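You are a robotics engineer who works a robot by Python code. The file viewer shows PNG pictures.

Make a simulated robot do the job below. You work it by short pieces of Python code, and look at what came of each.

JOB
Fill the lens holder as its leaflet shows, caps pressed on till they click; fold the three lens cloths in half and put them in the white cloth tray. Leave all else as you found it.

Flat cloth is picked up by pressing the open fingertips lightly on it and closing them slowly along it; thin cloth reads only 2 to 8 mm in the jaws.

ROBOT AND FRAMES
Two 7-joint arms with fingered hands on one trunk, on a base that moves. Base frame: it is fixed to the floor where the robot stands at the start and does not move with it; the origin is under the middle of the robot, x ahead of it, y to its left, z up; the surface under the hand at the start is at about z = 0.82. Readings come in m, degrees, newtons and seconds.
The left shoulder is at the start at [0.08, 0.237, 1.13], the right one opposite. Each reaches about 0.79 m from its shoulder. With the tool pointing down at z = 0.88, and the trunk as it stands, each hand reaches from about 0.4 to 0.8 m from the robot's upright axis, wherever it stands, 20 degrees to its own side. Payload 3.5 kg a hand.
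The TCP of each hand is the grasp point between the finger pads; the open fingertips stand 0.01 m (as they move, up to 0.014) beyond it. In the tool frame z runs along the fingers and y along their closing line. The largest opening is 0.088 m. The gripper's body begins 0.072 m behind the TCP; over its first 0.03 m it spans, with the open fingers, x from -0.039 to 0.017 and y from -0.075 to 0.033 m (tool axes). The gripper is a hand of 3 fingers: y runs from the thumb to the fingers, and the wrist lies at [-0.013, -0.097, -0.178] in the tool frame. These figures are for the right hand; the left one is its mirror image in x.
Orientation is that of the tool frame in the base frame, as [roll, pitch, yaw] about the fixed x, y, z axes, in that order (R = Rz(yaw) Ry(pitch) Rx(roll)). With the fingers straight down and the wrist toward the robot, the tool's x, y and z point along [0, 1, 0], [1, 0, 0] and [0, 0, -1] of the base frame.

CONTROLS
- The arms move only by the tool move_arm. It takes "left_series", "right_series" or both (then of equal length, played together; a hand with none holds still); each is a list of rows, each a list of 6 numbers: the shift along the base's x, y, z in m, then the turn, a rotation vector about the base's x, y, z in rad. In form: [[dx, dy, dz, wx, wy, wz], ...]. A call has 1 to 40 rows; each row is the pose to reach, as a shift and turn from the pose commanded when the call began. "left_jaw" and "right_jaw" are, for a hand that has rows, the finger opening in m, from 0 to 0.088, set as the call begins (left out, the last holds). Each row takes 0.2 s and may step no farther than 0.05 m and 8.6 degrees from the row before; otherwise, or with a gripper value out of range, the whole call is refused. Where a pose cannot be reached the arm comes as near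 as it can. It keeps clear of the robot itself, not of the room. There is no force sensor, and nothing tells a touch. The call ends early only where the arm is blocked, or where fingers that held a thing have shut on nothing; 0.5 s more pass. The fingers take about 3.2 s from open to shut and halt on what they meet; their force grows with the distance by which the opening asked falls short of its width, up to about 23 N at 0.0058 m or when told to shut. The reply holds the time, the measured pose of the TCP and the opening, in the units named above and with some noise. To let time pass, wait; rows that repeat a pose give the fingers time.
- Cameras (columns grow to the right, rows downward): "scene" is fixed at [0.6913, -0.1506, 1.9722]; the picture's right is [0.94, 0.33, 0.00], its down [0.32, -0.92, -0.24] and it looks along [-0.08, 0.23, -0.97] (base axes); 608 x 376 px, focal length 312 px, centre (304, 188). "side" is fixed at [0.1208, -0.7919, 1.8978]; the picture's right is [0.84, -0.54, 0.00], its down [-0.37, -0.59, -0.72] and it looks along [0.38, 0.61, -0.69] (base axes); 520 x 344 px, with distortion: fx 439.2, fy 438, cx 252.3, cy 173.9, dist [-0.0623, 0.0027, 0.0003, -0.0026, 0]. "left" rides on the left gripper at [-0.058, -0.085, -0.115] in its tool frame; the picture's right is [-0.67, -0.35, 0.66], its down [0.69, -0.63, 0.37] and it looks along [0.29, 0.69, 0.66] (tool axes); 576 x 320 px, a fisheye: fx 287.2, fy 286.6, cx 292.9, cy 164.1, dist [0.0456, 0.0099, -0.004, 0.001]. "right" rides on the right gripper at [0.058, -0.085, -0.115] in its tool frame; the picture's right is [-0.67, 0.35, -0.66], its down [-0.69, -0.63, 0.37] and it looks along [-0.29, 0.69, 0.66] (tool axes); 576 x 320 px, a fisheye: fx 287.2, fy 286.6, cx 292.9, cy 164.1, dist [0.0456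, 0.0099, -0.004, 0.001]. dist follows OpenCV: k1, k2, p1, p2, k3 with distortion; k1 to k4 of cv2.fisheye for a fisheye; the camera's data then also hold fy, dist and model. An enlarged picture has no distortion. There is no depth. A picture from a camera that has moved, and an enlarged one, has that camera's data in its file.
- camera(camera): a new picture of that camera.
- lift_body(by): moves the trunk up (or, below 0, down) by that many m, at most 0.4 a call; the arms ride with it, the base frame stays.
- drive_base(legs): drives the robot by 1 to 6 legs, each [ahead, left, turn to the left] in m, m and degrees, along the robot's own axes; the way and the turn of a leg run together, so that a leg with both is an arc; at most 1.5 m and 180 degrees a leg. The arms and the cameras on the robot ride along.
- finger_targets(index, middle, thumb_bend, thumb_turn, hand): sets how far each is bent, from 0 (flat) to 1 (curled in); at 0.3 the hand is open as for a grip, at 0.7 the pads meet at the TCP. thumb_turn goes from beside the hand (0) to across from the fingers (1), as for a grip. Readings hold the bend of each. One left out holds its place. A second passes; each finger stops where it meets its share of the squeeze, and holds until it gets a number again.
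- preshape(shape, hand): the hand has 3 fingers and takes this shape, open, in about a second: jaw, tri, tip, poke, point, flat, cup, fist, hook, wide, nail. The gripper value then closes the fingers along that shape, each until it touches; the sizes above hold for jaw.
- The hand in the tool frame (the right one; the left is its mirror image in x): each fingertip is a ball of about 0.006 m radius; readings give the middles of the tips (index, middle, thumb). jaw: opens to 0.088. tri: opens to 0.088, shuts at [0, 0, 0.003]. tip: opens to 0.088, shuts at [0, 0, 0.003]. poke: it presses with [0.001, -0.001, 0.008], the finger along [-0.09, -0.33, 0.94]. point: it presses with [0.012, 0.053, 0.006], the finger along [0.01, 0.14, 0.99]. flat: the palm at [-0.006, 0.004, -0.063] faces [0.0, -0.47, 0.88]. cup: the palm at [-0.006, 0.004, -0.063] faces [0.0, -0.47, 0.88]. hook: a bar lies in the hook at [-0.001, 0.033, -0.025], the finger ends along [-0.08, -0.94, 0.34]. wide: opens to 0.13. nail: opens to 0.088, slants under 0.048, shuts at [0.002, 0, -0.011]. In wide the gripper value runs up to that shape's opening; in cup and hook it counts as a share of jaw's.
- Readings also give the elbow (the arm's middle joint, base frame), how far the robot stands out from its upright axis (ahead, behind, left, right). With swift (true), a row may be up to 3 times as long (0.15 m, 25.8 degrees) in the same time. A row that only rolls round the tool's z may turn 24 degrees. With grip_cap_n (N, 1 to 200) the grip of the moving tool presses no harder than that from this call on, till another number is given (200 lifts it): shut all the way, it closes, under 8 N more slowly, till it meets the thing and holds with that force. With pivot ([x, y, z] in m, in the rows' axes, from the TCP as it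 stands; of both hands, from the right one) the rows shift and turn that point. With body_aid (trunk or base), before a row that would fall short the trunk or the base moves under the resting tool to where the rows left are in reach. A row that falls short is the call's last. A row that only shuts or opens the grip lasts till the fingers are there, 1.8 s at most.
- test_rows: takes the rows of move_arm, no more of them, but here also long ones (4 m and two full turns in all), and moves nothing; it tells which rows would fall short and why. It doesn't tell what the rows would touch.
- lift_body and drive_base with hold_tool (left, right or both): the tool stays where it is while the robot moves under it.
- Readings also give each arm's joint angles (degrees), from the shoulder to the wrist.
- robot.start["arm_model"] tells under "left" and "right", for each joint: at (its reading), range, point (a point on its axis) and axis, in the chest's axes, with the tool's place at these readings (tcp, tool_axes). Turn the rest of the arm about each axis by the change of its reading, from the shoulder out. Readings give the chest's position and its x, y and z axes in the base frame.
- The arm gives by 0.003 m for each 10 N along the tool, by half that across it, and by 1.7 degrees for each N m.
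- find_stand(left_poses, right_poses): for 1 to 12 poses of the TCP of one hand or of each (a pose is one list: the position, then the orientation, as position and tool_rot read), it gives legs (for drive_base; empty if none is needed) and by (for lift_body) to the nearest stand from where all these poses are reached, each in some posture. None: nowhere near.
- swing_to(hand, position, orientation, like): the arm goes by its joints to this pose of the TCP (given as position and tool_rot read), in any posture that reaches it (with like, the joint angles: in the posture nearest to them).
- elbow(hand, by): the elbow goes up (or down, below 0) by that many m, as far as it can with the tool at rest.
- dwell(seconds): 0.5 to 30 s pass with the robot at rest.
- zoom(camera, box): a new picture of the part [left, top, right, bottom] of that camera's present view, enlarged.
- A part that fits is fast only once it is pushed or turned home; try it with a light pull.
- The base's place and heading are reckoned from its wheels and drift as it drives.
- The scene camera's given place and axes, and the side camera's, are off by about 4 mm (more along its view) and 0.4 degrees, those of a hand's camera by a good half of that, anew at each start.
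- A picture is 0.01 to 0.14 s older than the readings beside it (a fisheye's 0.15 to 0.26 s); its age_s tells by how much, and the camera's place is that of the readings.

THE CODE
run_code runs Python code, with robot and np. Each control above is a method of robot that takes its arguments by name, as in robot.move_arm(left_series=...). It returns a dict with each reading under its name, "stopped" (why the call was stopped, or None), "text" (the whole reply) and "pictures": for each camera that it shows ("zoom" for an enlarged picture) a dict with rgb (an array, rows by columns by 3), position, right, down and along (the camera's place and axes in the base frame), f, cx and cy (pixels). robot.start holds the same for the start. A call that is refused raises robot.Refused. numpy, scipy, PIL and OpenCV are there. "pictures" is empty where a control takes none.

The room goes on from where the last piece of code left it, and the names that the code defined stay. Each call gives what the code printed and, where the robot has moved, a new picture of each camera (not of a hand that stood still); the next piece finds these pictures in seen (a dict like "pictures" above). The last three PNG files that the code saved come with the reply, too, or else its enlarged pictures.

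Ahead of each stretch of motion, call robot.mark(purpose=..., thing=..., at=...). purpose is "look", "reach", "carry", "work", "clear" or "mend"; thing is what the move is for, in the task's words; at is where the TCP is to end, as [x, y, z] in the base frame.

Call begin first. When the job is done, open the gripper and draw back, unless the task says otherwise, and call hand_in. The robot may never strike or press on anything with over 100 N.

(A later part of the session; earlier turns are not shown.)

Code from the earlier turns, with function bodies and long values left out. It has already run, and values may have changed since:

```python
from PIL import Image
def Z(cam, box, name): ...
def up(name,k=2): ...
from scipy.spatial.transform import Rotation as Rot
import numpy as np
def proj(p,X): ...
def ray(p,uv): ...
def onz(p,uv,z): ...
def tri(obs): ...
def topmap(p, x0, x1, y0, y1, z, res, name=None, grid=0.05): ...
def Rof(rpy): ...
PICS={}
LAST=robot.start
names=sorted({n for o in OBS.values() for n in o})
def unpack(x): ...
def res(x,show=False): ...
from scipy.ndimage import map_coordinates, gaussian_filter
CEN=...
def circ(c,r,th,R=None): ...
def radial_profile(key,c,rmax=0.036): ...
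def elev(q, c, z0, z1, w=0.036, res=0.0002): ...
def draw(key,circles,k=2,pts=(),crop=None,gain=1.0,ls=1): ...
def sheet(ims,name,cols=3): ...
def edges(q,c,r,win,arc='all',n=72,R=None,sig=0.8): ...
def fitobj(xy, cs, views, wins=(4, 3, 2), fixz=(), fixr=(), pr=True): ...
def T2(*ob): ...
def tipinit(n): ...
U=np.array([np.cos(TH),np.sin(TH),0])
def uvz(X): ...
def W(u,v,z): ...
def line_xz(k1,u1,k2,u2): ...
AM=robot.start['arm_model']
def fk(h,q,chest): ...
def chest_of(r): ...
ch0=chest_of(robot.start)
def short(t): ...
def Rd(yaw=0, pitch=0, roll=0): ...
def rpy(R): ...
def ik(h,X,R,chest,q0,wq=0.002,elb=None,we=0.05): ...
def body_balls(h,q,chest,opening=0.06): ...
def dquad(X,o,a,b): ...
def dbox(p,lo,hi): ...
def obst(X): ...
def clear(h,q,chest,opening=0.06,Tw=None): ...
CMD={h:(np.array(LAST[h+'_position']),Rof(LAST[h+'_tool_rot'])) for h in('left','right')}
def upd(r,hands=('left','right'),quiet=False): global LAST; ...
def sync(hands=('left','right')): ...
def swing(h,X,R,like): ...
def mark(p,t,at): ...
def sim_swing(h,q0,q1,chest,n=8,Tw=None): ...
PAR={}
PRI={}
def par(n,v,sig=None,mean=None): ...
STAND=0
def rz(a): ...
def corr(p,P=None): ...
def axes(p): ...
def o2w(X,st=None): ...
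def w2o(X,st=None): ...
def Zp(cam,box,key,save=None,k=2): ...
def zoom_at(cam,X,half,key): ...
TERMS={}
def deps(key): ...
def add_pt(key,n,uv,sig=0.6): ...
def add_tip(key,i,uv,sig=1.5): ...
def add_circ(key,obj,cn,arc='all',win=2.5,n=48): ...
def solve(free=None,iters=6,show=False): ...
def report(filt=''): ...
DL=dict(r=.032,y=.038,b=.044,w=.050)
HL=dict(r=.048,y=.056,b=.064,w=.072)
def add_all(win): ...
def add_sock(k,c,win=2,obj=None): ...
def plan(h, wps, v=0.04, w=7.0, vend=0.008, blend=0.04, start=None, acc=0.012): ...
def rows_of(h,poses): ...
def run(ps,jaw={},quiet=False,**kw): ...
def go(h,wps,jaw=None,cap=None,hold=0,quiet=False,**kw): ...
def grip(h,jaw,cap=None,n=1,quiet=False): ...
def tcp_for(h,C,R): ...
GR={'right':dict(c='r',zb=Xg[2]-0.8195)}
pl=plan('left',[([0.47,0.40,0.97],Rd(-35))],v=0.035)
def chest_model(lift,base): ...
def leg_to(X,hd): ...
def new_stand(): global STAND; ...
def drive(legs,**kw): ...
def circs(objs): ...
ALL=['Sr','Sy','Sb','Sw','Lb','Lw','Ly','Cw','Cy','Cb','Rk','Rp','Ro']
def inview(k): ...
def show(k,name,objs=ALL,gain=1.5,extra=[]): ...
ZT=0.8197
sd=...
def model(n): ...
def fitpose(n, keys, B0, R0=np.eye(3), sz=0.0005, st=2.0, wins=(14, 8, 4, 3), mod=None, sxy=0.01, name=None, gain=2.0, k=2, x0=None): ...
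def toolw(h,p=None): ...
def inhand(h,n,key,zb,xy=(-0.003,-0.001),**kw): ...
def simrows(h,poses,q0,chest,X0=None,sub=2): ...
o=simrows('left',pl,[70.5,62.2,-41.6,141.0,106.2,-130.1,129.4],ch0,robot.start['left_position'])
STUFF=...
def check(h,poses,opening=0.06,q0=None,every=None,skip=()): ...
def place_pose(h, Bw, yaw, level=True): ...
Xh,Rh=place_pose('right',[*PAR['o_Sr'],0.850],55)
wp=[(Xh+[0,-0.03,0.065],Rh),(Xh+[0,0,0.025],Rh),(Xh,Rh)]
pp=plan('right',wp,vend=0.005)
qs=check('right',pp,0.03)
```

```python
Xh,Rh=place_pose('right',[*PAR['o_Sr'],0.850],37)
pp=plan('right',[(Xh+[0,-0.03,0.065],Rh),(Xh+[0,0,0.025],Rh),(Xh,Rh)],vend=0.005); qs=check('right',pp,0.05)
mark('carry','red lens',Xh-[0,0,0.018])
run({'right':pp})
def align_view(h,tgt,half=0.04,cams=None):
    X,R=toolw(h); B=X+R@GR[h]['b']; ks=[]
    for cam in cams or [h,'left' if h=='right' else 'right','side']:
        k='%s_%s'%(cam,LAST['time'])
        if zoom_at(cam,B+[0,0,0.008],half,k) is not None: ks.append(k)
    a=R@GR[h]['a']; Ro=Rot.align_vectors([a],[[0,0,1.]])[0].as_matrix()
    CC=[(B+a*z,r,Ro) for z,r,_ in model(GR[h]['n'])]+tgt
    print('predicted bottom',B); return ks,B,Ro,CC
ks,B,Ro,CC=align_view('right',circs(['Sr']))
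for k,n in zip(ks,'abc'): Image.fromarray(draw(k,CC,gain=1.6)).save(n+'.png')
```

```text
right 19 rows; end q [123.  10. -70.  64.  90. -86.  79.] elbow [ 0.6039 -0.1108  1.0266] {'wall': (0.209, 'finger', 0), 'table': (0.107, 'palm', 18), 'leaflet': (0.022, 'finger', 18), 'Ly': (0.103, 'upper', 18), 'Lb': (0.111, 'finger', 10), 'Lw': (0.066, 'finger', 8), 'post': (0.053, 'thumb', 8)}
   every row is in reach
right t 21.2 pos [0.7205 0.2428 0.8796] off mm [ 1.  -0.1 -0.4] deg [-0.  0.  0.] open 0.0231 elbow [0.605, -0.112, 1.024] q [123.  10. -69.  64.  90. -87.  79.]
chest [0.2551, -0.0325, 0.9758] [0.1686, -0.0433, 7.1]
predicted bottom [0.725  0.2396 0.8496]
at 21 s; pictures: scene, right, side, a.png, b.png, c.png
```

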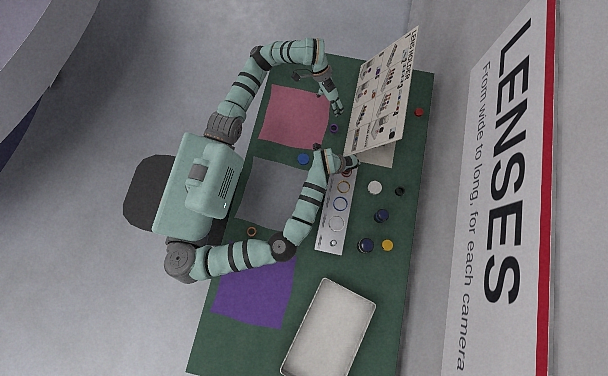

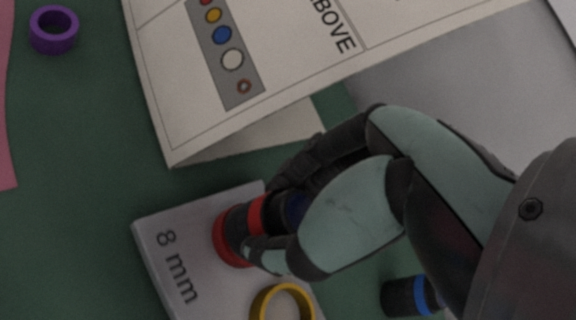

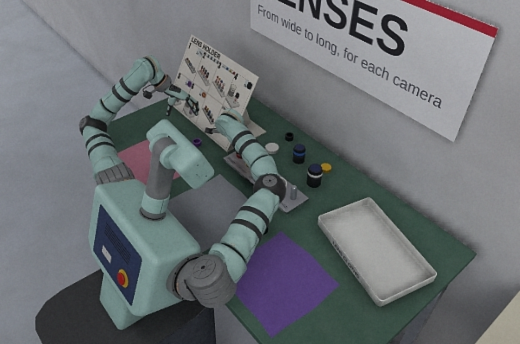

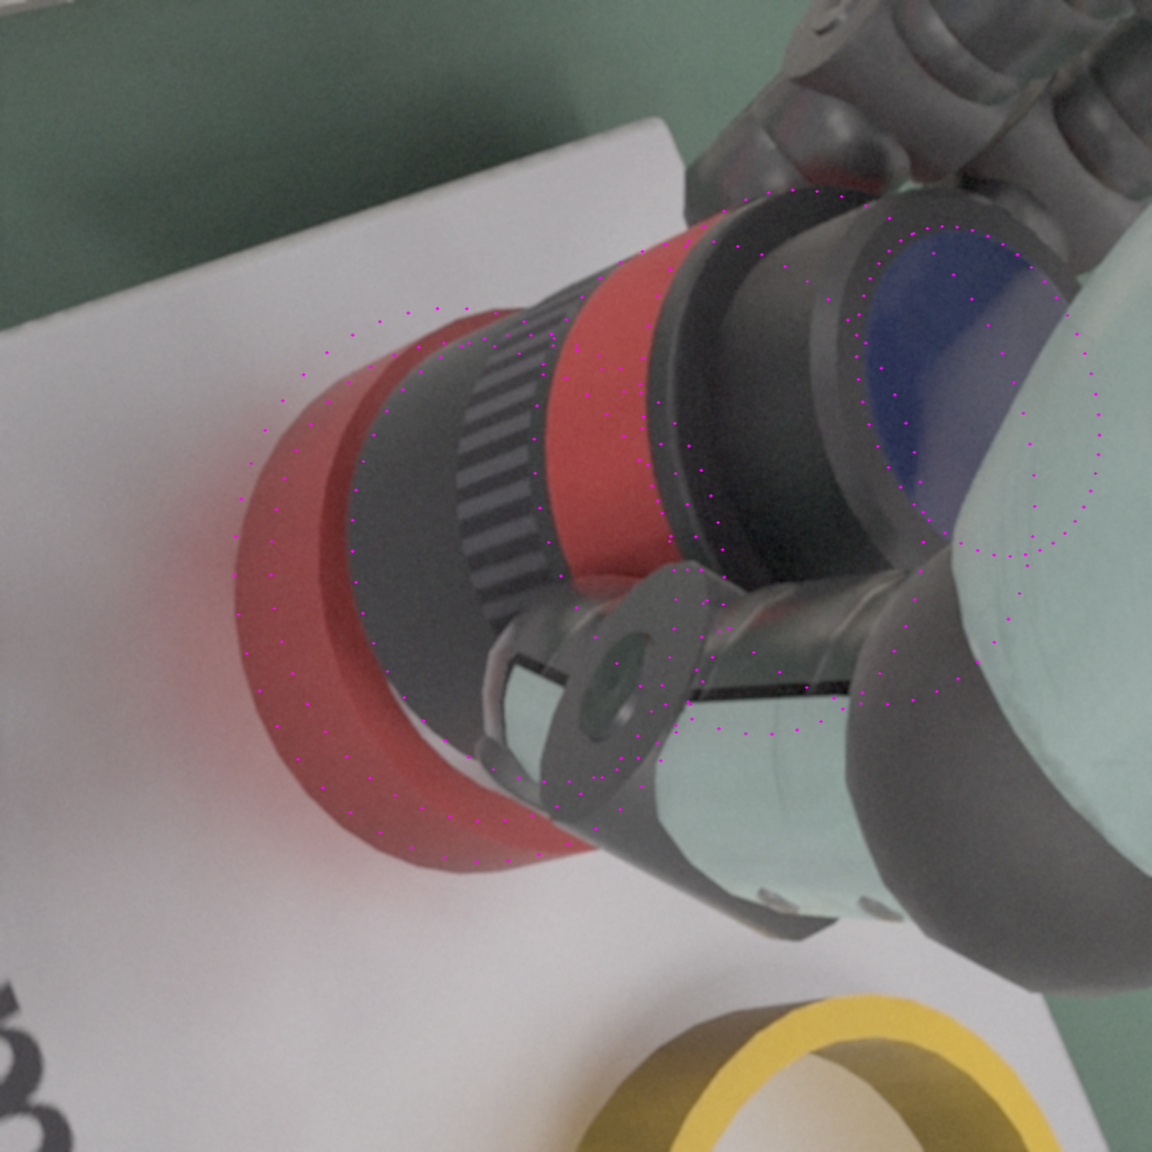

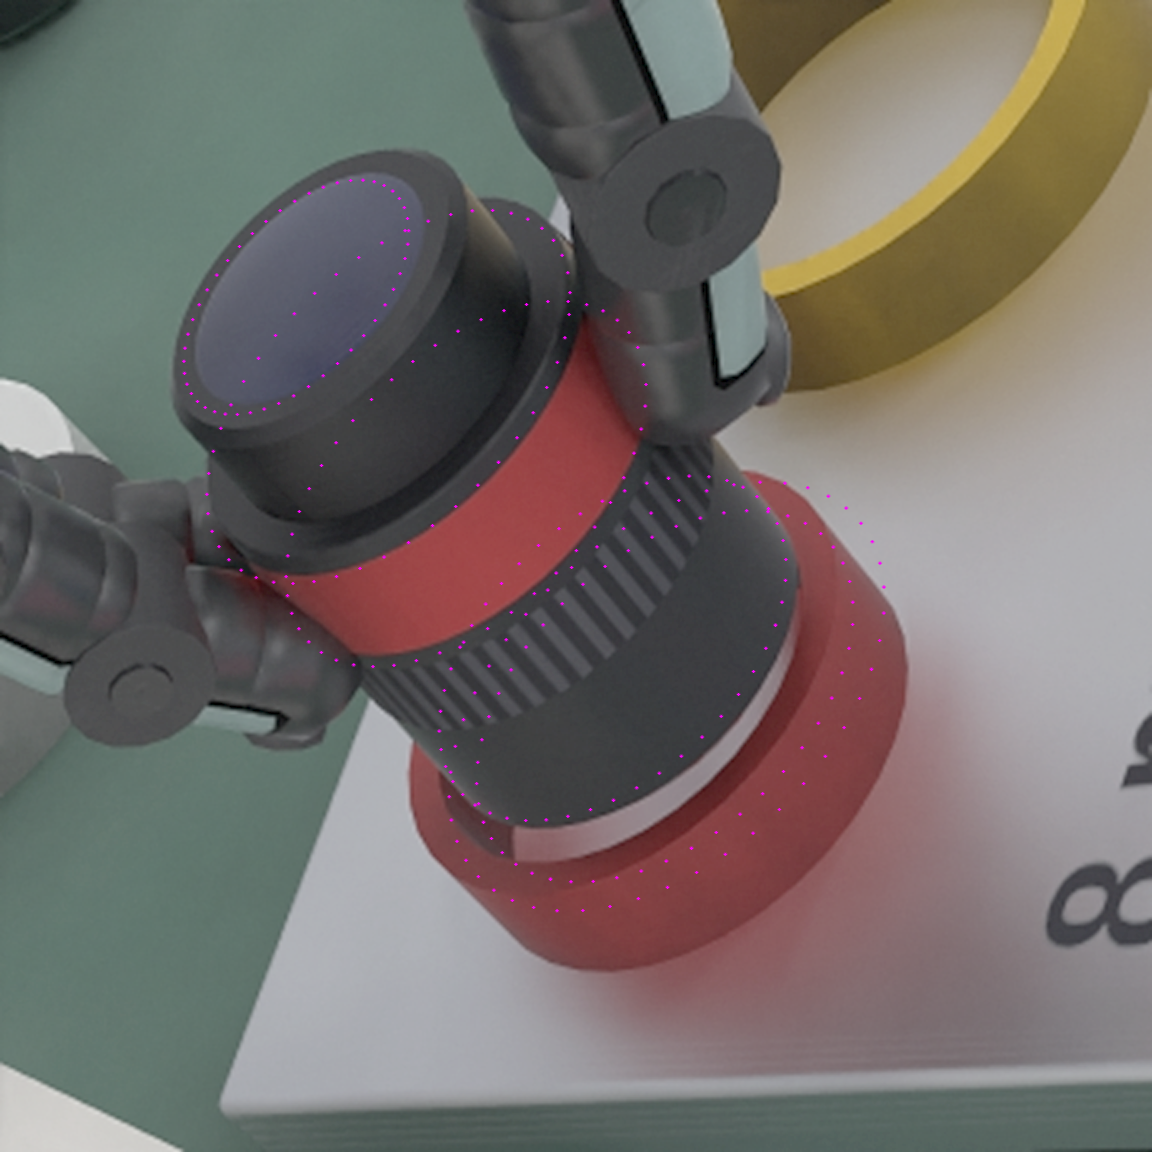

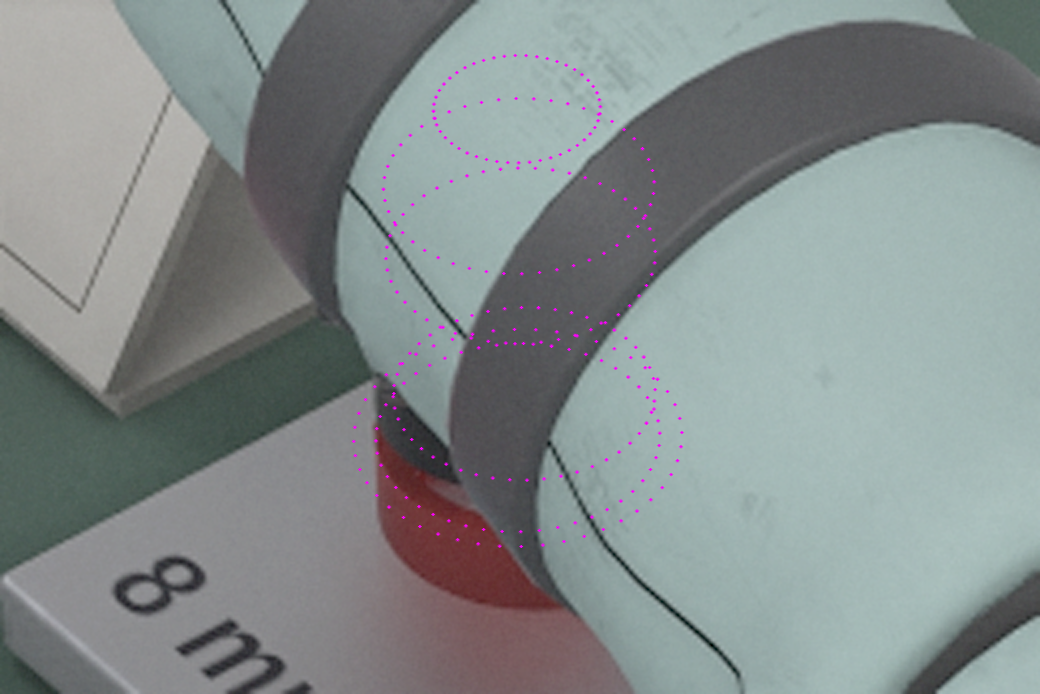

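```python
for k in list(TERMS):
    if k[0]=='circ' and k[2][0]=='S': del TERMS[k]
for c in 'ryb': PAR['o_S'+c]+=(U*0.0026)[:2]
for c in 'rybw':
    for cn,r in(('So',.0042),('Si',.0012)): PAR['c_'+cn+c][:]=[.844,DL[c]/2+r]; PRI['c_'+cn+c]=(np.array([.844,DL[c]/2+r]),np.array([.002,.0001]))
    par('c_Sf'+c,[0.832,DL[c]/2+.0042],[.002,.0001])
    TERMS[('zf',c)]=(['c_Sf'+c,'zh'],lambda P,c=c:(P['c_Sf'+c][0]-P['zh'])/0.0001)
def pxmm(k,X): q=corr(PICS[k]); return q['f']/np.linalg.norm(np.array(X)-q['position'])/1000
def add_sock(k,c,wmm=1.2,far=True):
    w=max(2,wmm*pxmm(k,[*PAR['o_S'+c],.844]))
    return (add_circ(k,'S'+c,'So'+c,(115,245),w) if far else 0),add_circ(k,'S'+c,'Si'+c,(-55,55),w),add_circ(k,'S'+c,'Sf'+c,(-75,75),w)
kr,kl=ks[0],ks[1]
for wmm in(2.0,1.2,0.9):
    for c in 'rybw':
        for k in [k for k in CEN['S'+c] if k[0] in 'lr']+['s1a','eS'+c,'l1a','l2a']: add_sock(k,c,wmm)
    for k in(kr,kl): add_sock(k,'r',wmm,far=False)
    add_sock(kr,'y',wmm); add_sock(kl,'y',wmm,far=False)
    sd=solve(iters=4)
for k in PAR:
    if k[:3] in('o_S','cam','zc','zh','sta','c_S'): print(k,PAR[k],np.round(sd[k]*1000,1))
print([uvz([*PAR['o_S'+c],0])[:2] for c in 'rybw'],uvz(PAR['p_PT']))
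_circs=circs
def circs(objs): return _circs(objs)+[([*PAR['o_'+n],PAR['c_Sf'+n[1]][0]],PAR['c_Sf'+n[1]][1]) for n in objs if n[0]=='S']
X,R=toolw('right'); B=X+R@GR['right']['b']
B1,R1=fitpose('Lr',[kr,kl],B,Ro,wins=(8,4,3))
B2,_=fitpose('Lr',[kr],B,Ro,wins=(8,4,3)); B3,_=fitpose('Lr',[kl],B,Ro,wins=(8,4,3))
CC=[(B1+R1[:,2]*z,r,R1) for z,r,_ in model('Lr')]+circs(['Sr','Sy'])
sheet([draw(k,CC,gain=1.6,k=1.5,ls=1) for k in(kr,kl)],'a.png',2); show('l2a','b.png')
```

```text
cam_scene [ 0.0036  0.0073 -0.0065  0.0057  0.0067  0.0001] [1.8 1.3 1.  1.1 1.6 1.1]
cam_side [ 0.003   0.0019 -0.003  -0.0014  0.0031  0.0007] [1.4 1.1 1.3 0.7 0.9 1.1]
cam_left [-0.0014 -0.001  -0.0021  0.0005 -0.0081 -0.0003] [0.5 0.6 0.5 1.  0.9 1.4]
cam_right [-0.002   0.0025  0.0045 -0.0041 -0.0089  0.0018] [0.4 0.7 0.4 1.4 1.2 1.5]
zc [0.8206] [0.4]
zh [0.8325] [0.2]
o_Sr [0.726  0.2384] [0.7 0.4]
c_Sor [0.8423 0.0204] [0.2 0.1]
c_Sir [0.8422 0.017 ] [0.2 0.1]
o_Sy [0.7333 0.179 ] [0.7 0.4]
c_Soy [0.8422 0.0233] [0.2 0.1]
c_Siy [0.8422 0.0201] [0.2 0.1]
o_Sb [0.7414 0.1135] [0.7 0.4]
c_Sob [0.8422 0.0263] [0.2 0.1]
c_Sib [0.8422 0.023 ] [0.2 0.1]
o_Sw [0.7506 0.0399] [0.7 0.4]
c_Sow [0.844  0.0291] [0.3 0.1]
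c_Siw [0.844  0.0261] [0.3 0.1]
stand_1 [ 0.0014 -0.0007 -0.0019] [0.7 0.8 1.4]
c_Sfr [0.8326 0.0204] [0.3 0.1]
c_Sfy [0.8326 0.0234] [0.3 0.1]
c_Sfb [0.8326 0.0263] [0.3 0.1]
c_Sfw [0.8324 0.0292] [0.3 0.1]
[array([0.7498, 0.1475]), array([0.7498, 0.0876]), array([0.7497, 0.0216]), array([ 0.7498, -0.0525])] [ 0.7491 -0.1263  0.8851]
Lr bottom [0.7233 0.2389 0.8498] shift mm [-1.01  0.17  0.23] tilt [0.1 0.6] inl 91/147 sd [0.21 0.14 0.15 4.19 5.05]
Lr bottom [0.7242 0.239  0.8494] shift mm [-0.1   0.31 -0.18] tilt [ 1.2 -1. ] inl 59/78 sd [0.36 0.19 0.38 4.78 7.42]
Lr bottom [0.7235 0.2389 0.8497] shift mm [-0.79  0.15  0.17] tilt [0.  0.4] inl 54/80 sd [0.62 0.48 0.4  8.17 9.16]
l2a {'G4': [829.0, 604.0], 'H3': [215.0, 793.0], 'H4': [525.0, 782.0], 'K1': [735.0, 961.0]}
at 21 s; pictures: a.png, b.png
```

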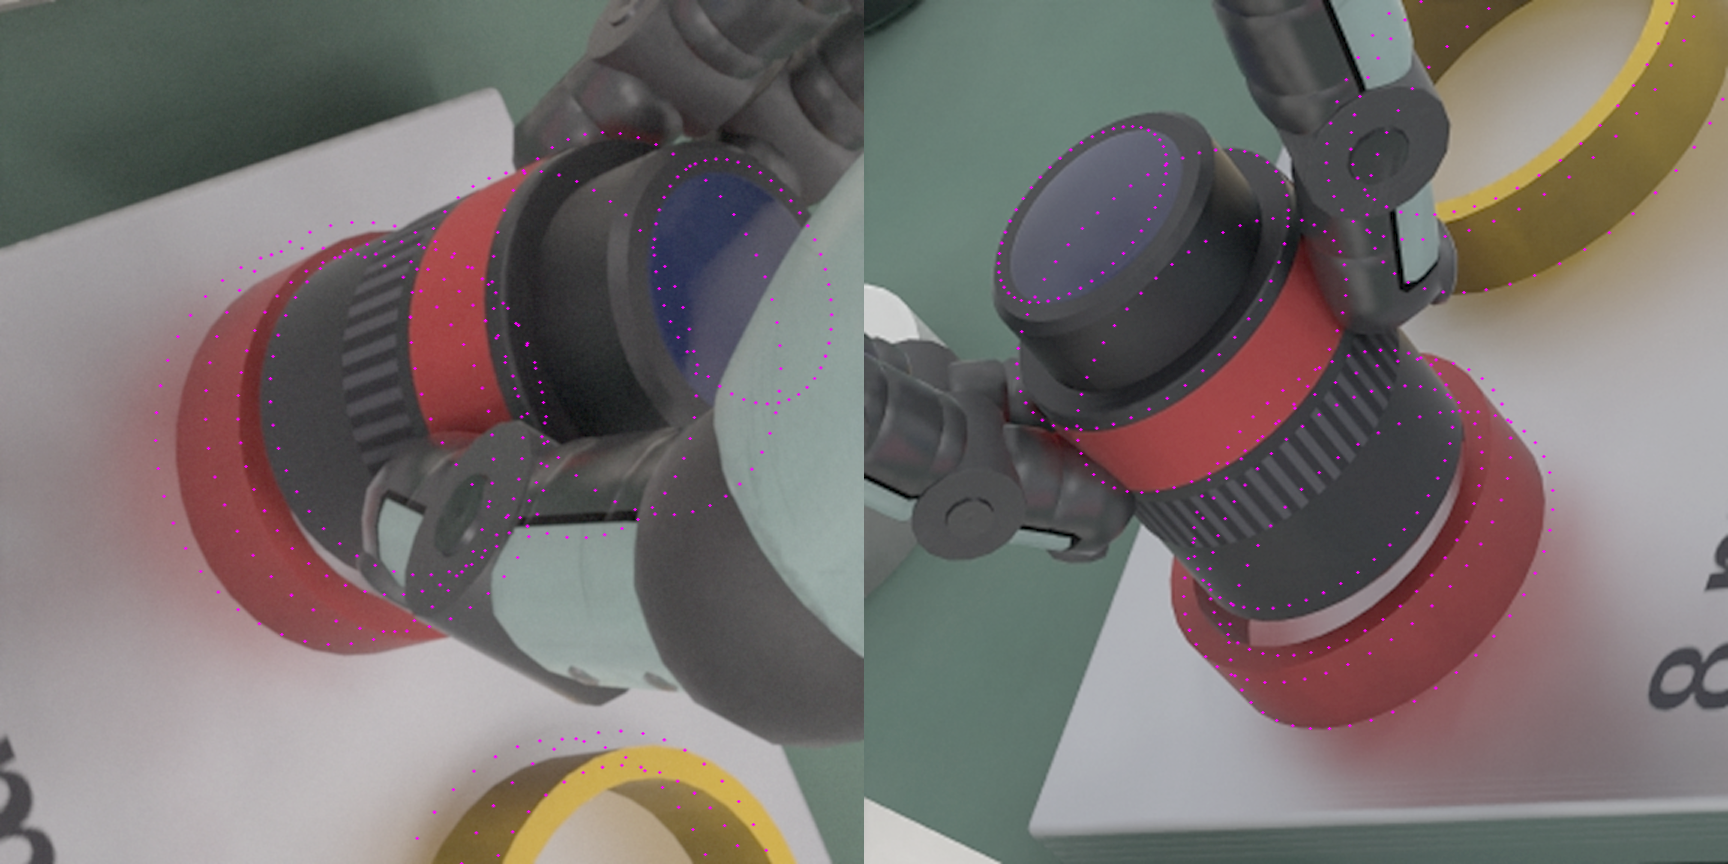

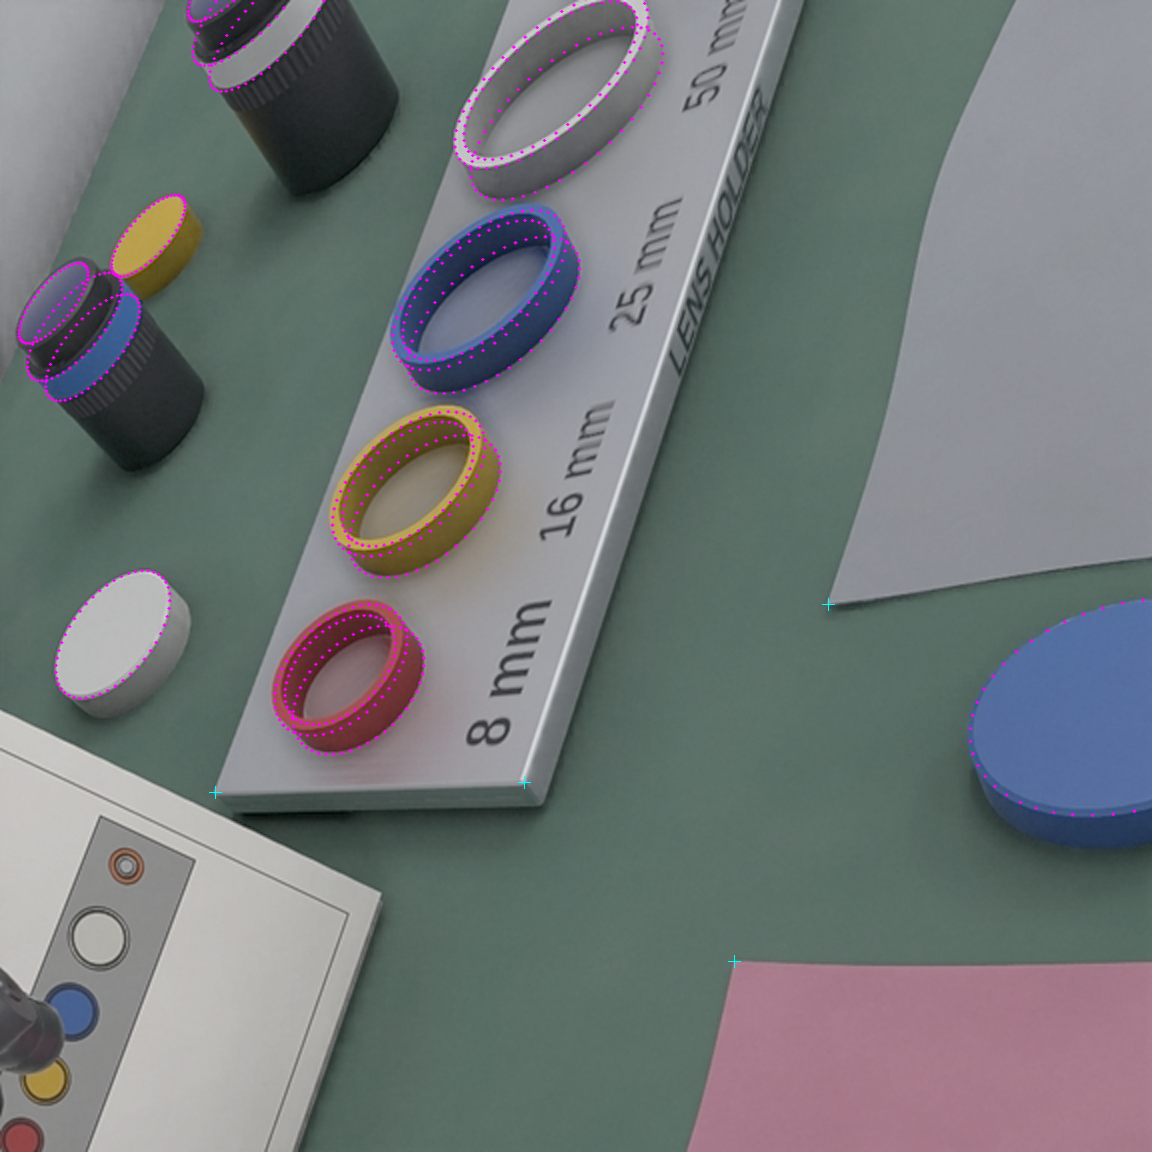

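```python
def chan(img,c):
    f=img.astype(np.float32); R,G,B=f[...,0],f[...,1],f[...,2]
    return {'r':R-(G+B)/2,'y':(R+G)/2-B,'b':B-(R+G)/2,'w':(R+G+B)/3,'k':-(R+G+B)/3,'p':(R+B)/2-G,'o':R-B,'g':G-(R+B)/2}[c]
def edges(q,c,r,win,arc='all',n=72,R=None,sig=0.8,col=None):
    # col: (channel, +1 if that colour is inside the circle, -1 if outside)
    th=np.linspace(0,2*np.pi,n,endpoint=False)
    if arc!='all':
        d=q['position']-np.array(c)
        if R is not None: d=R.T@d
        a0=np.arctan2(d[1],d[0]); lo,hi={'near':(-75,75),'far':(105,255)}[arc] if isinstance(arc,str) else arc
        th=a0+np.radians(np.linspace(lo,hi,max(6,int(n*(hi-lo)/360))))
    u=proj(q,circ(c,r,th,R)); t=proj(q,circ(c,r,th+0.01,R))-u; tt=t/np.linalg.norm(t,axis=1)[:,None]; nn=np.stack([tt[:,1],-tt[:,0]],1)
    nn*=np.sign(((u-proj(q,c))*nn).sum(1))[:,None]
    s=np.arange(-win-1,win+1.01,0.25); img=q['rgb'].astype(np.float32) if col is None else chan(q['rgb'],col[0])[...,None]; H,W_=img.shape[:2]; prof=0
    for o in(-1.5,0,1.5):
        S=u[:,None,:]+s[None,:,None]*nn[:,None,:]+o*tt[:,None,:]-0.5
        prof=prof+np.stack([map_coordinates(img[...,ch],[S[...,1],S[...,0]],order=1,mode='nearest') for ch in range(img.shape[2])],2)/3
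    G=np.gradient(gaussian_filter(prof,(0,sig*4,0)),axis=1)*4
    g=np.linalg.norm(G,axis=2) if col is None else -col[1]*G[...,0]
    g[:,:4]=0; g[:,-4:]=0
    i=g.argmax(1); gm=g.max(1); ok=(i>4)&(i<len(s)-5)&(gm>(2.0 if col is None else 1.5))&(u[:,0]>3)&(u[:,1]>3)&(u[:,0]<W_-3)&(u[:,1]<H-3)
    return th[ok],(u+s[i][:,None]*nn)[ok],nn[ok]
def add_circ(key,obj,cn,arc='all',win=2.5,n=48,col=None):
    q=corr(PICS[key]); z,r=PAR['c_'+cn]; xy=PAR['o_'+obj]; TERMS.pop(('circ',key,obj,cn),None)
    th,uv,nn=edges(q,[xy[0],xy[1],z],r,win,arc,n=n,col=col)
    if len(th)<4: return 0
    sg=max(1.0,0.25*pxmm(key,[xy[0],xy[1],z]))
    def f(P):
        z,r=P['c_'+cn]; xy=P['o_'+obj]; return ((proj(corr(PICS[key],P),circ([xy[0],xy[1],z],r,th))-uv)*nn).sum(1)/sg
    TERMS[('circ',key,obj,cn)]=(deps(key)+['o_'+obj,'c_'+cn],f); return len(th)
def add_sock(k,c,wmm=1.2,far=True,obj=None):
    o=obj or 'S'+c; w=max(2.5,wmm*pxmm(k,[*PAR['o_'+o],.844]))
    if c=='w': w=min(w,max(2.5,1.2*pxmm(k,[*PAR['o_'+o],.844])))
    return (add_circ(k,o,'So'+c,(115,245),w,col=(c,1)) if far else 0),add_circ(k,o,'Si'+c,(-45,45),w,col=(c,-1)),(add_circ(k,o,'Sf'+c,(-75,75),w,col=(c,1)) if c!='w' else 0)
for k in list(TERMS):
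    if k[0]=='circ' and k[2][0]=='S': del TERMS[k]
for c in 'rybw':
    for cn in('So','Si'): PAR['c_'+cn+c][0]=.8445
for wmm in(3.0,1.5,1.0):
    for c in 'rybw':
        for k in [k for k in CEN['S'+c] if k[0] in 'lr' and (k,c)!=('r0a','r')]+['s1a','eS'+c,'l1a','l2a']: add_sock(k,c,wmm)
    for k in(kr,kl): add_sock(k,'r',wmm,far=False)
    add_sock(kr,'y',wmm); add_sock(kl,'y',wmm,far=False)
    sd=solve(iters=4)
for k in PAR:
    if k[:3] in('o_S','cam','zc','zh','sta','c_S','pos'): print(k,PAR[k],np.round(sd[k]*1000,1))
print([uvz([*PAR['o_S'+c],0])[:2] for c in 'rybw'],uvz(PAR['p_PT']))
report("'Sr'")
X,R=toolw('right'); B=X+R@GR['right']['b']
B1,R1=fitpose('Lr',[kr,kl],B,Ro,wins=(8,4,3))
CC=[(B1+R1[:,2]*z,r,R1) for z,r,_ in model('Lr')]+circs(['Sr','Sy'])
sheet([draw(k,CC,gain=1.6,k=1.5,ls=1) for k in(kr,kl)],'a.png',2)
```

```text
cam_scene [ 0.0022  0.0084 -0.004   0.0049  0.004  -0.0001] [1.9 1.3 1.  1.1 1.6 1.1]
cam_side [ 0.0013  0.0009 -0.0027 -0.0013  0.0011  0.0005] [1.4 1.1 1.3 0.7 0.9 1.1]
cam_left [-0.0013 -0.0004 -0.0019 -0.0006 -0.0063 -0.0003] [0.5 0.6 0.5 1.  0.9 1.4]
cam_right [-0.0028  0.0038  0.0046 -0.0032 -0.0058  0.0015] [0.4 0.7 0.4 1.4 1.2 1.5]
zc [0.82] [0.4]
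zh [0.8323] [0.2]
pose_right0 [ 0.0003 -0.0002  0.     -0.0011 -0.0008 -0.0004] [0.3 0.3 0.3 1.1 1.  1.1]
pose_left0 [-0.0008 -0.0002  0.0002 -0.0001 -0.0011 -0.0009] [0.3 0.4 0.3 0.8 0.7 0.9]
pose_right1 [-0.      0.0001 -0.0003  0.      0.0003  0.0001] [0.3 0.3 0.4 1.1 1.1 1.2]
o_Sr [0.7277 0.2389] [0.7 0.4]
c_Sor [0.8444 0.0202] [0.2 0.1]
c_Sir [0.8444 0.0171] [0.2 0.1]
o_Sy [0.735  0.1794] [0.7 0.4]
c_Soy [0.8444 0.0232] [0.2 0.1]
c_Siy [0.8444 0.0201] [0.2 0.1]
o_Sb [0.7431 0.1139] [0.7 0.4]
c_Sob [0.8444 0.0262] [0.2 0.1]
c_Sib [0.8444 0.0231] [0.2 0.1]
o_Sw [0.7523 0.0404] [0.7 0.4]
c_Sow [0.8443 0.0291] [0.2 0.1]
c_Siw [0.8443 0.0262] [0.2 0.1]
pose_left12.8 [ 0.0005  0.0002  0.0002 -0.0003 -0.001   0.0016] [0.3 0.3 0.3 0.8 0.8 0.8]
stand_1 [ 0.0015 -0.0002 -0.0007] [0.7 0.8 1.3]
pose_left16.4 [ 0.0008 -0.0002 -0.0001  0.0004  0.0011  0.0005] [0.3 0.3 0.3 0.8 0.8 1. ]
c_Sfr [0.8324 0.0201] [0.3 0.1]
c_Sfy [0.8324 0.0231] [0.3 0.1]
c_Sfb [0.8324 0.026 ] [0.3 0.1]
c_Sfw [0.8323 0.0292] [0.3 0.1]
pose_right21.2 [-0.0005  0.0002 -0.0003  0.0003  0.001   0.0007] [0.4 0.4 0.3 1.2 1.2 1.2]
pose_left21.2 [-0.0003 -0.0001 -0.0001 -0.0001  0.0007 -0.0007] [0.4 0.3 0.4 1.  1.  1. ]
[array([0.7515, 0.1478]), array([0.7515, 0.0878]), array([0.7515, 0.0218]), array([ 0.7516, -0.0522])] [ 0.7508 -0.1262  0.8849]
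('circ', 's1a', 'Sr', 'Sor') 17 med 0.01 mean 0.00
('circ', 's1a', 'Sr', 'Sir') 12 med 0.24 mean 0.24
('circ', 's1a', 'Sr', 'Sfr') 20 med 0.02 mean -0.01
('circ', 'eSr', 'Sr', 'Sor') 17 med 0.03 mean -0.00
('circ', 'eSr', 'Sr', 'Sir') 12 med 0.17 mean 0.17
('circ', 'eSr', 'Sr', 'Sfr') 20 med 0.36 mean -0.23
('circ', 'l1a', 'Sr', 'Sor') 17 med 0.03 mean -0.01
('circ', 'l1a', 'Sr', 'Sir') 12 med 0.27 mean 0.27
('circ', 'l1a', 'Sr', 'Sfr') 20 med 0.01 mean -0.01
('circ', 'l2a', 'Sr', 'Sor') 17 med 0.02 mean -0.01
('circ', 'l2a', 'Sr', 'Sir') 12 med 0.02 mean 0.02
('circ', 'l2a', 'Sr', 'Sfr') 20 med 0.02 mean 0.01
('circ', 'right_21.2', 'Sr', 'Sir') 11 med 0.66 mean -0.11
('circ', 'right_21.2', 'Sr', 'Sfr') 20 med 0.24 mean 0.23
('circ', 'left_21.2', 'Sr', 'Sir') 12 med 0.18 mean 0.11
('circ', 'left_21.2', 'Sr', 'Sfr') 12 med 0.17 mean -0.04
Lr bottom [0.7225 0.2408 0.8501] shift mm [-1.57  0.98  0.49] tilt [ 1.5 -0.2] inl 183/211 sd [0.16 0.1  0.1  2.59 3.53]
at 21 s; pictures: a.png
```

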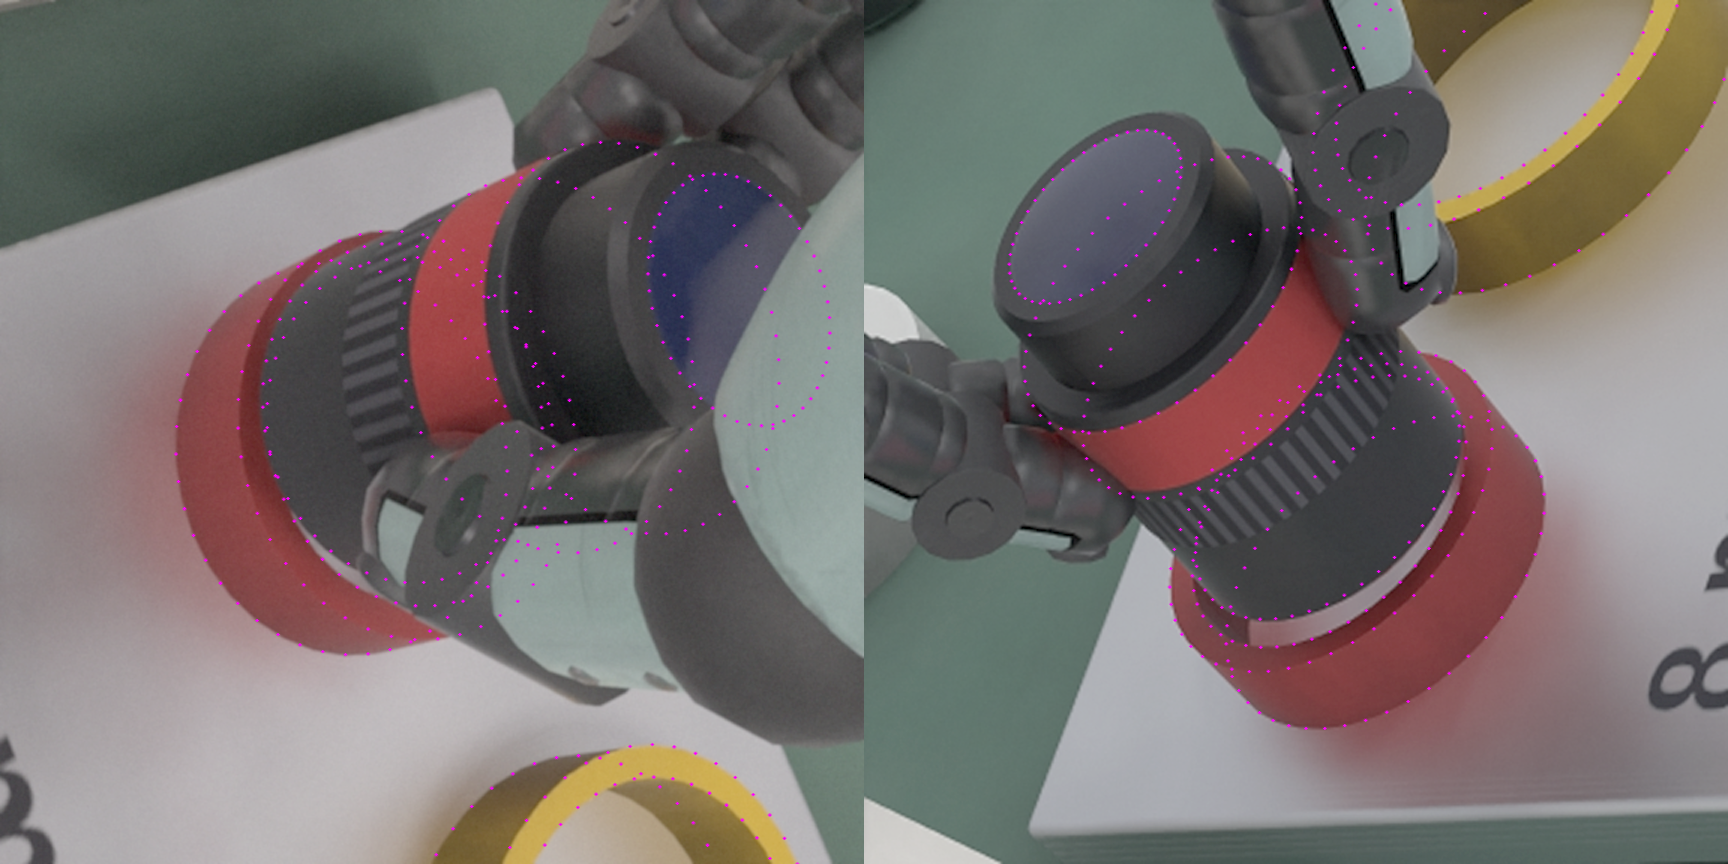

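```python
def nudge(h,B,tgt,z,**kw):
    d=np.array([tgt[0]-B[0],tgt[1]-B[1],z-B[2]]); d=rz(-PAR['stand_%d'%STAND][2])@d if STAND else d
    print('nudge mm',d*1000); return CMD[h][0]+d
X=nudge('right',B1,PAR['o_Sr'],0.8467)
go('right',[(X,None)],v=0.004)
def recheck(h,n,sock,B0=None,name='a.png',cams=None,**kw):
    ks,B,Ro,CC=align_view(h,[],cams=cams or [h,'left' if h=='right' else 'right'])
    for k in ks: deps(k)
    fr=['pose_'+PICS[k]['pose'] for k in ks if PICS[k]['cam'] in('left','right')]
    for wmm in(2,1):
        for k in ks: add_sock(k,sock,wmm,far=False)
        solve(free=fr,iters=4)
    for f in fr: print(f,PAR[f]*1000)
    B1,R1=fitpose(n,ks,B if B0 is None else B0,Ro,**kw)
    print('lens - socket mm',(B1[:2]-PAR['o_S'+sock])*1000,'height over rim',round((B1[2]-.8444)*1000,1),'axis',R1[:,2])
    CC=[(B1+R1[:,2]*z,r,R1) for z,r,_ in model(n)]+circs(['S'+sock])
    sheet([draw(k,CC,gain=1.6,k=1.4) for k in ks],name,len(ks)); return B1,R1
B1,R1=recheck('right','Lr','r')
```

```text
nudge mm [ 5.1921 -1.8769 -3.3506]
right t 22.0 pos [0.7258 0.2407 0.8759] off mm [ 1.1 -0.3 -0.8] deg [-0.  0.  0.] open 0.0231 elbow [0.606, -0.114, 1.022] q [122.  10. -69.  64.  89. -86.  78.]
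chest [0.2551, -0.0324, 0.9758] [0.1686, -0.0433, 7.1]
predicted bottom [0.7294 0.2377 0.8459]
pose_right22.0 [-0.5471 -0.233  -0.397  -0.352   0.9812 -0.1977]
pose_left22.0 [-0.2344 -0.1627 -0.1474 -0.1726  0.8027 -0.7122]
Lr bottom [0.7281 0.2385 0.8466] shift mm [-1.3   0.79  0.79] tilt [ 1.6 -1.8] inl 166/199 sd [0.19 0.13 0.11 3.26 4.26]
lens - socket mm [ 0.3761 -0.4155] height over rim 2.2 axis [-0.0314 -0.0283  0.9991]
at 22 s; pictures: scene, right, side, a.png
```

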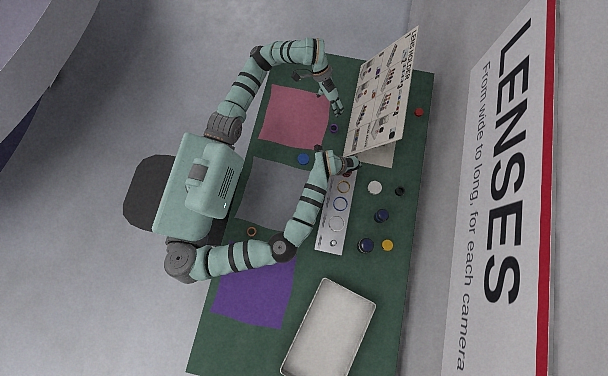

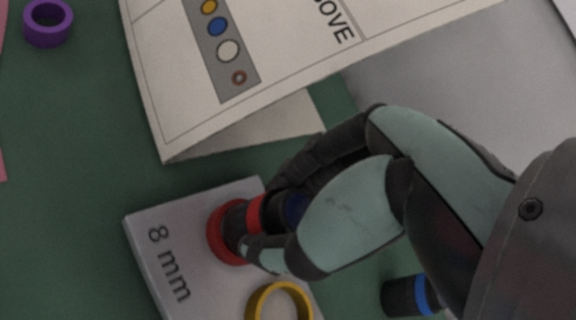

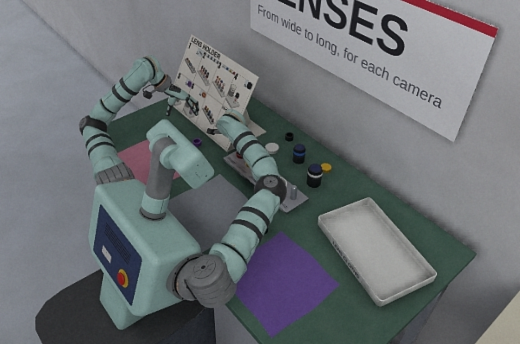

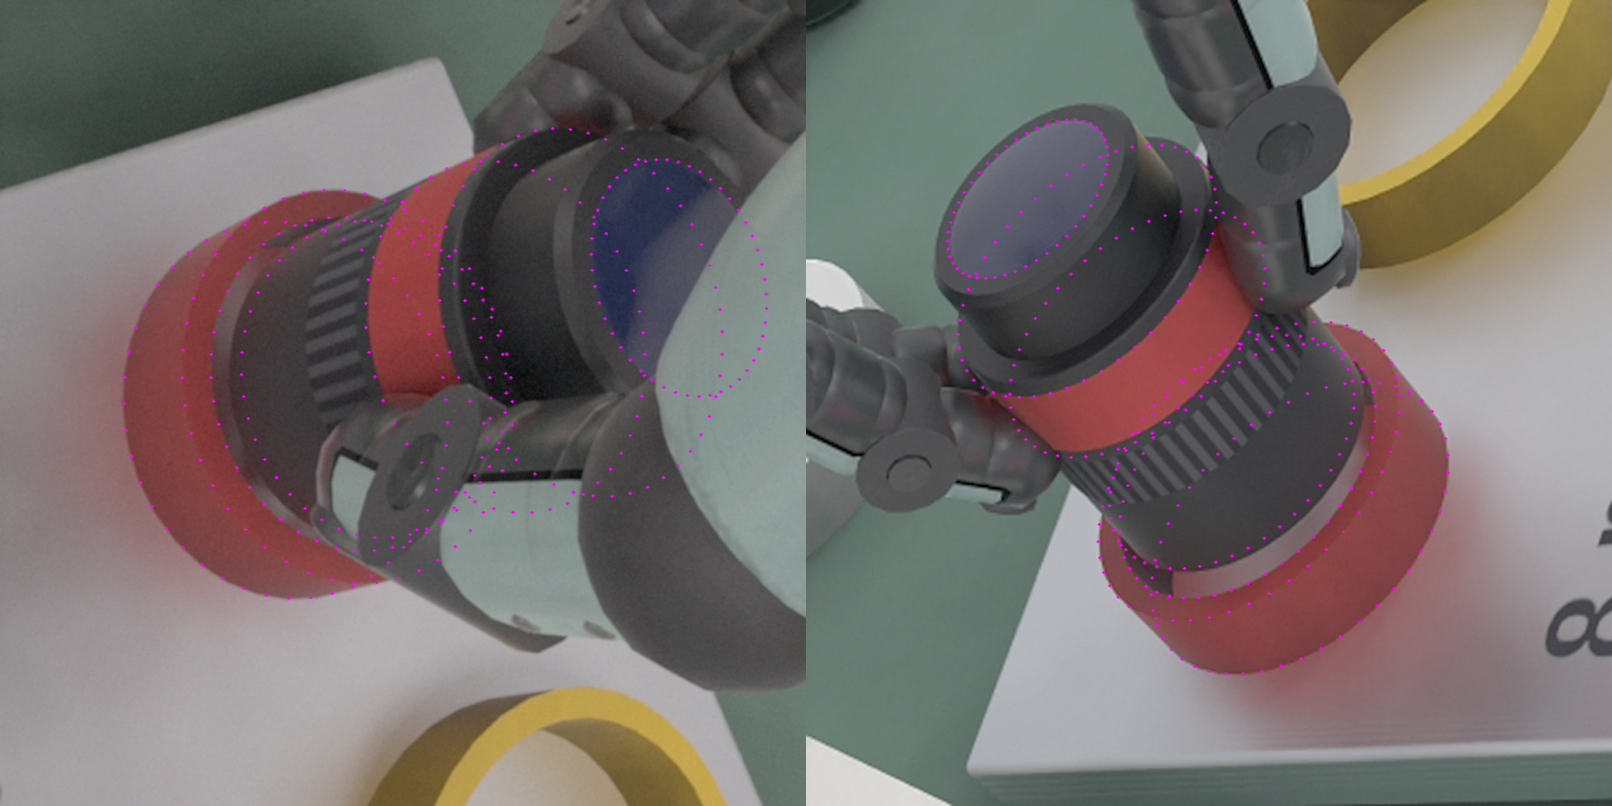

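```python
X0=nudge('right',B1,PAR['o_Sr'],0.8455); X1=nudge('right',B1,PAR['o_Sr'],0.8323-0.0015)
go('right',[(X0,None),(X1,None)],v=0.005,vend=0.003,blend=0.001)
def model(n,inside=False):
    c=n[1]
    if n[0]=='L': return ([] if INSOCK else [(0.001,DL[c]/2,(-85,85))])+[(HL[c]-.023,DL[c]/2+.0003,(-80,80)),(HL[c]-.012,DL[c]/2+.0003,(-80,80)),(HL[c],DL[c]/2-.006,'all')]
    if n[0]=='C': return [(0.0,DL[c]/2+.0004,(-85,85)),(0.0112,DL[c]/2+.0004,(95,265))]
    if n[0]=='R': h=dict(k=.02,p=.015,o=.01)[c]; return [(0.0,.0165,(-85,85)),(h,.0165,(95,265)),(h,.0115,'all')]
INSOCK=True
B1,R1=recheck('right','Lr','r',B0=[*PAR['o_Sr'],0.8325],sz=0.003)
print(LAST['right_fingertips'])
```

```text
nudge mm [-0.3764  0.4152 -1.1463]
nudge mm [ -0.3764   0.4152 -15.8463]
right t 23.1 pos [0.725  0.241  0.8633] off mm [ 0.7 -0.4  2.5] deg [ 0.  -0.1  0. ] open 0.0227 elbow [0.607, -0.114, 1.014] q [121.  10. -70.  65.  88. -85.  79.]
chest [0.2543, -0.0327, 0.9761] [0.1686, -0.0433, 7.1]
predicted bottom [0.7286 0.2381 0.8333]
pose_right23.1 [ 0.1464 -0.5119 -0.0636 -0.7131 -0.2038 -0.4926]
pose_left23.1 [-0.0794  0.0052 -0.1243  0.152   0.4002 -0.103 ]
Lr bottom [0.7288 0.2382 0.8339] shift mm [ 1.11 -0.71  1.39] tilt [ 0.6 -1.5] inl 130/163 sd [0.28 0.24 0.15 5.79 5.92]
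lens - socket mm [ 1.1077 -0.7134] height over rim -10.5 axis [-0.0268 -0.0114  0.9996]
[[0.0063, 0.0162, 0.0029], [-0.0094, 0.0171, 0.0036], [0.0003, -0.0203, 0.0017]]
at 23 s; pictures: scene, right, side, a.png
```

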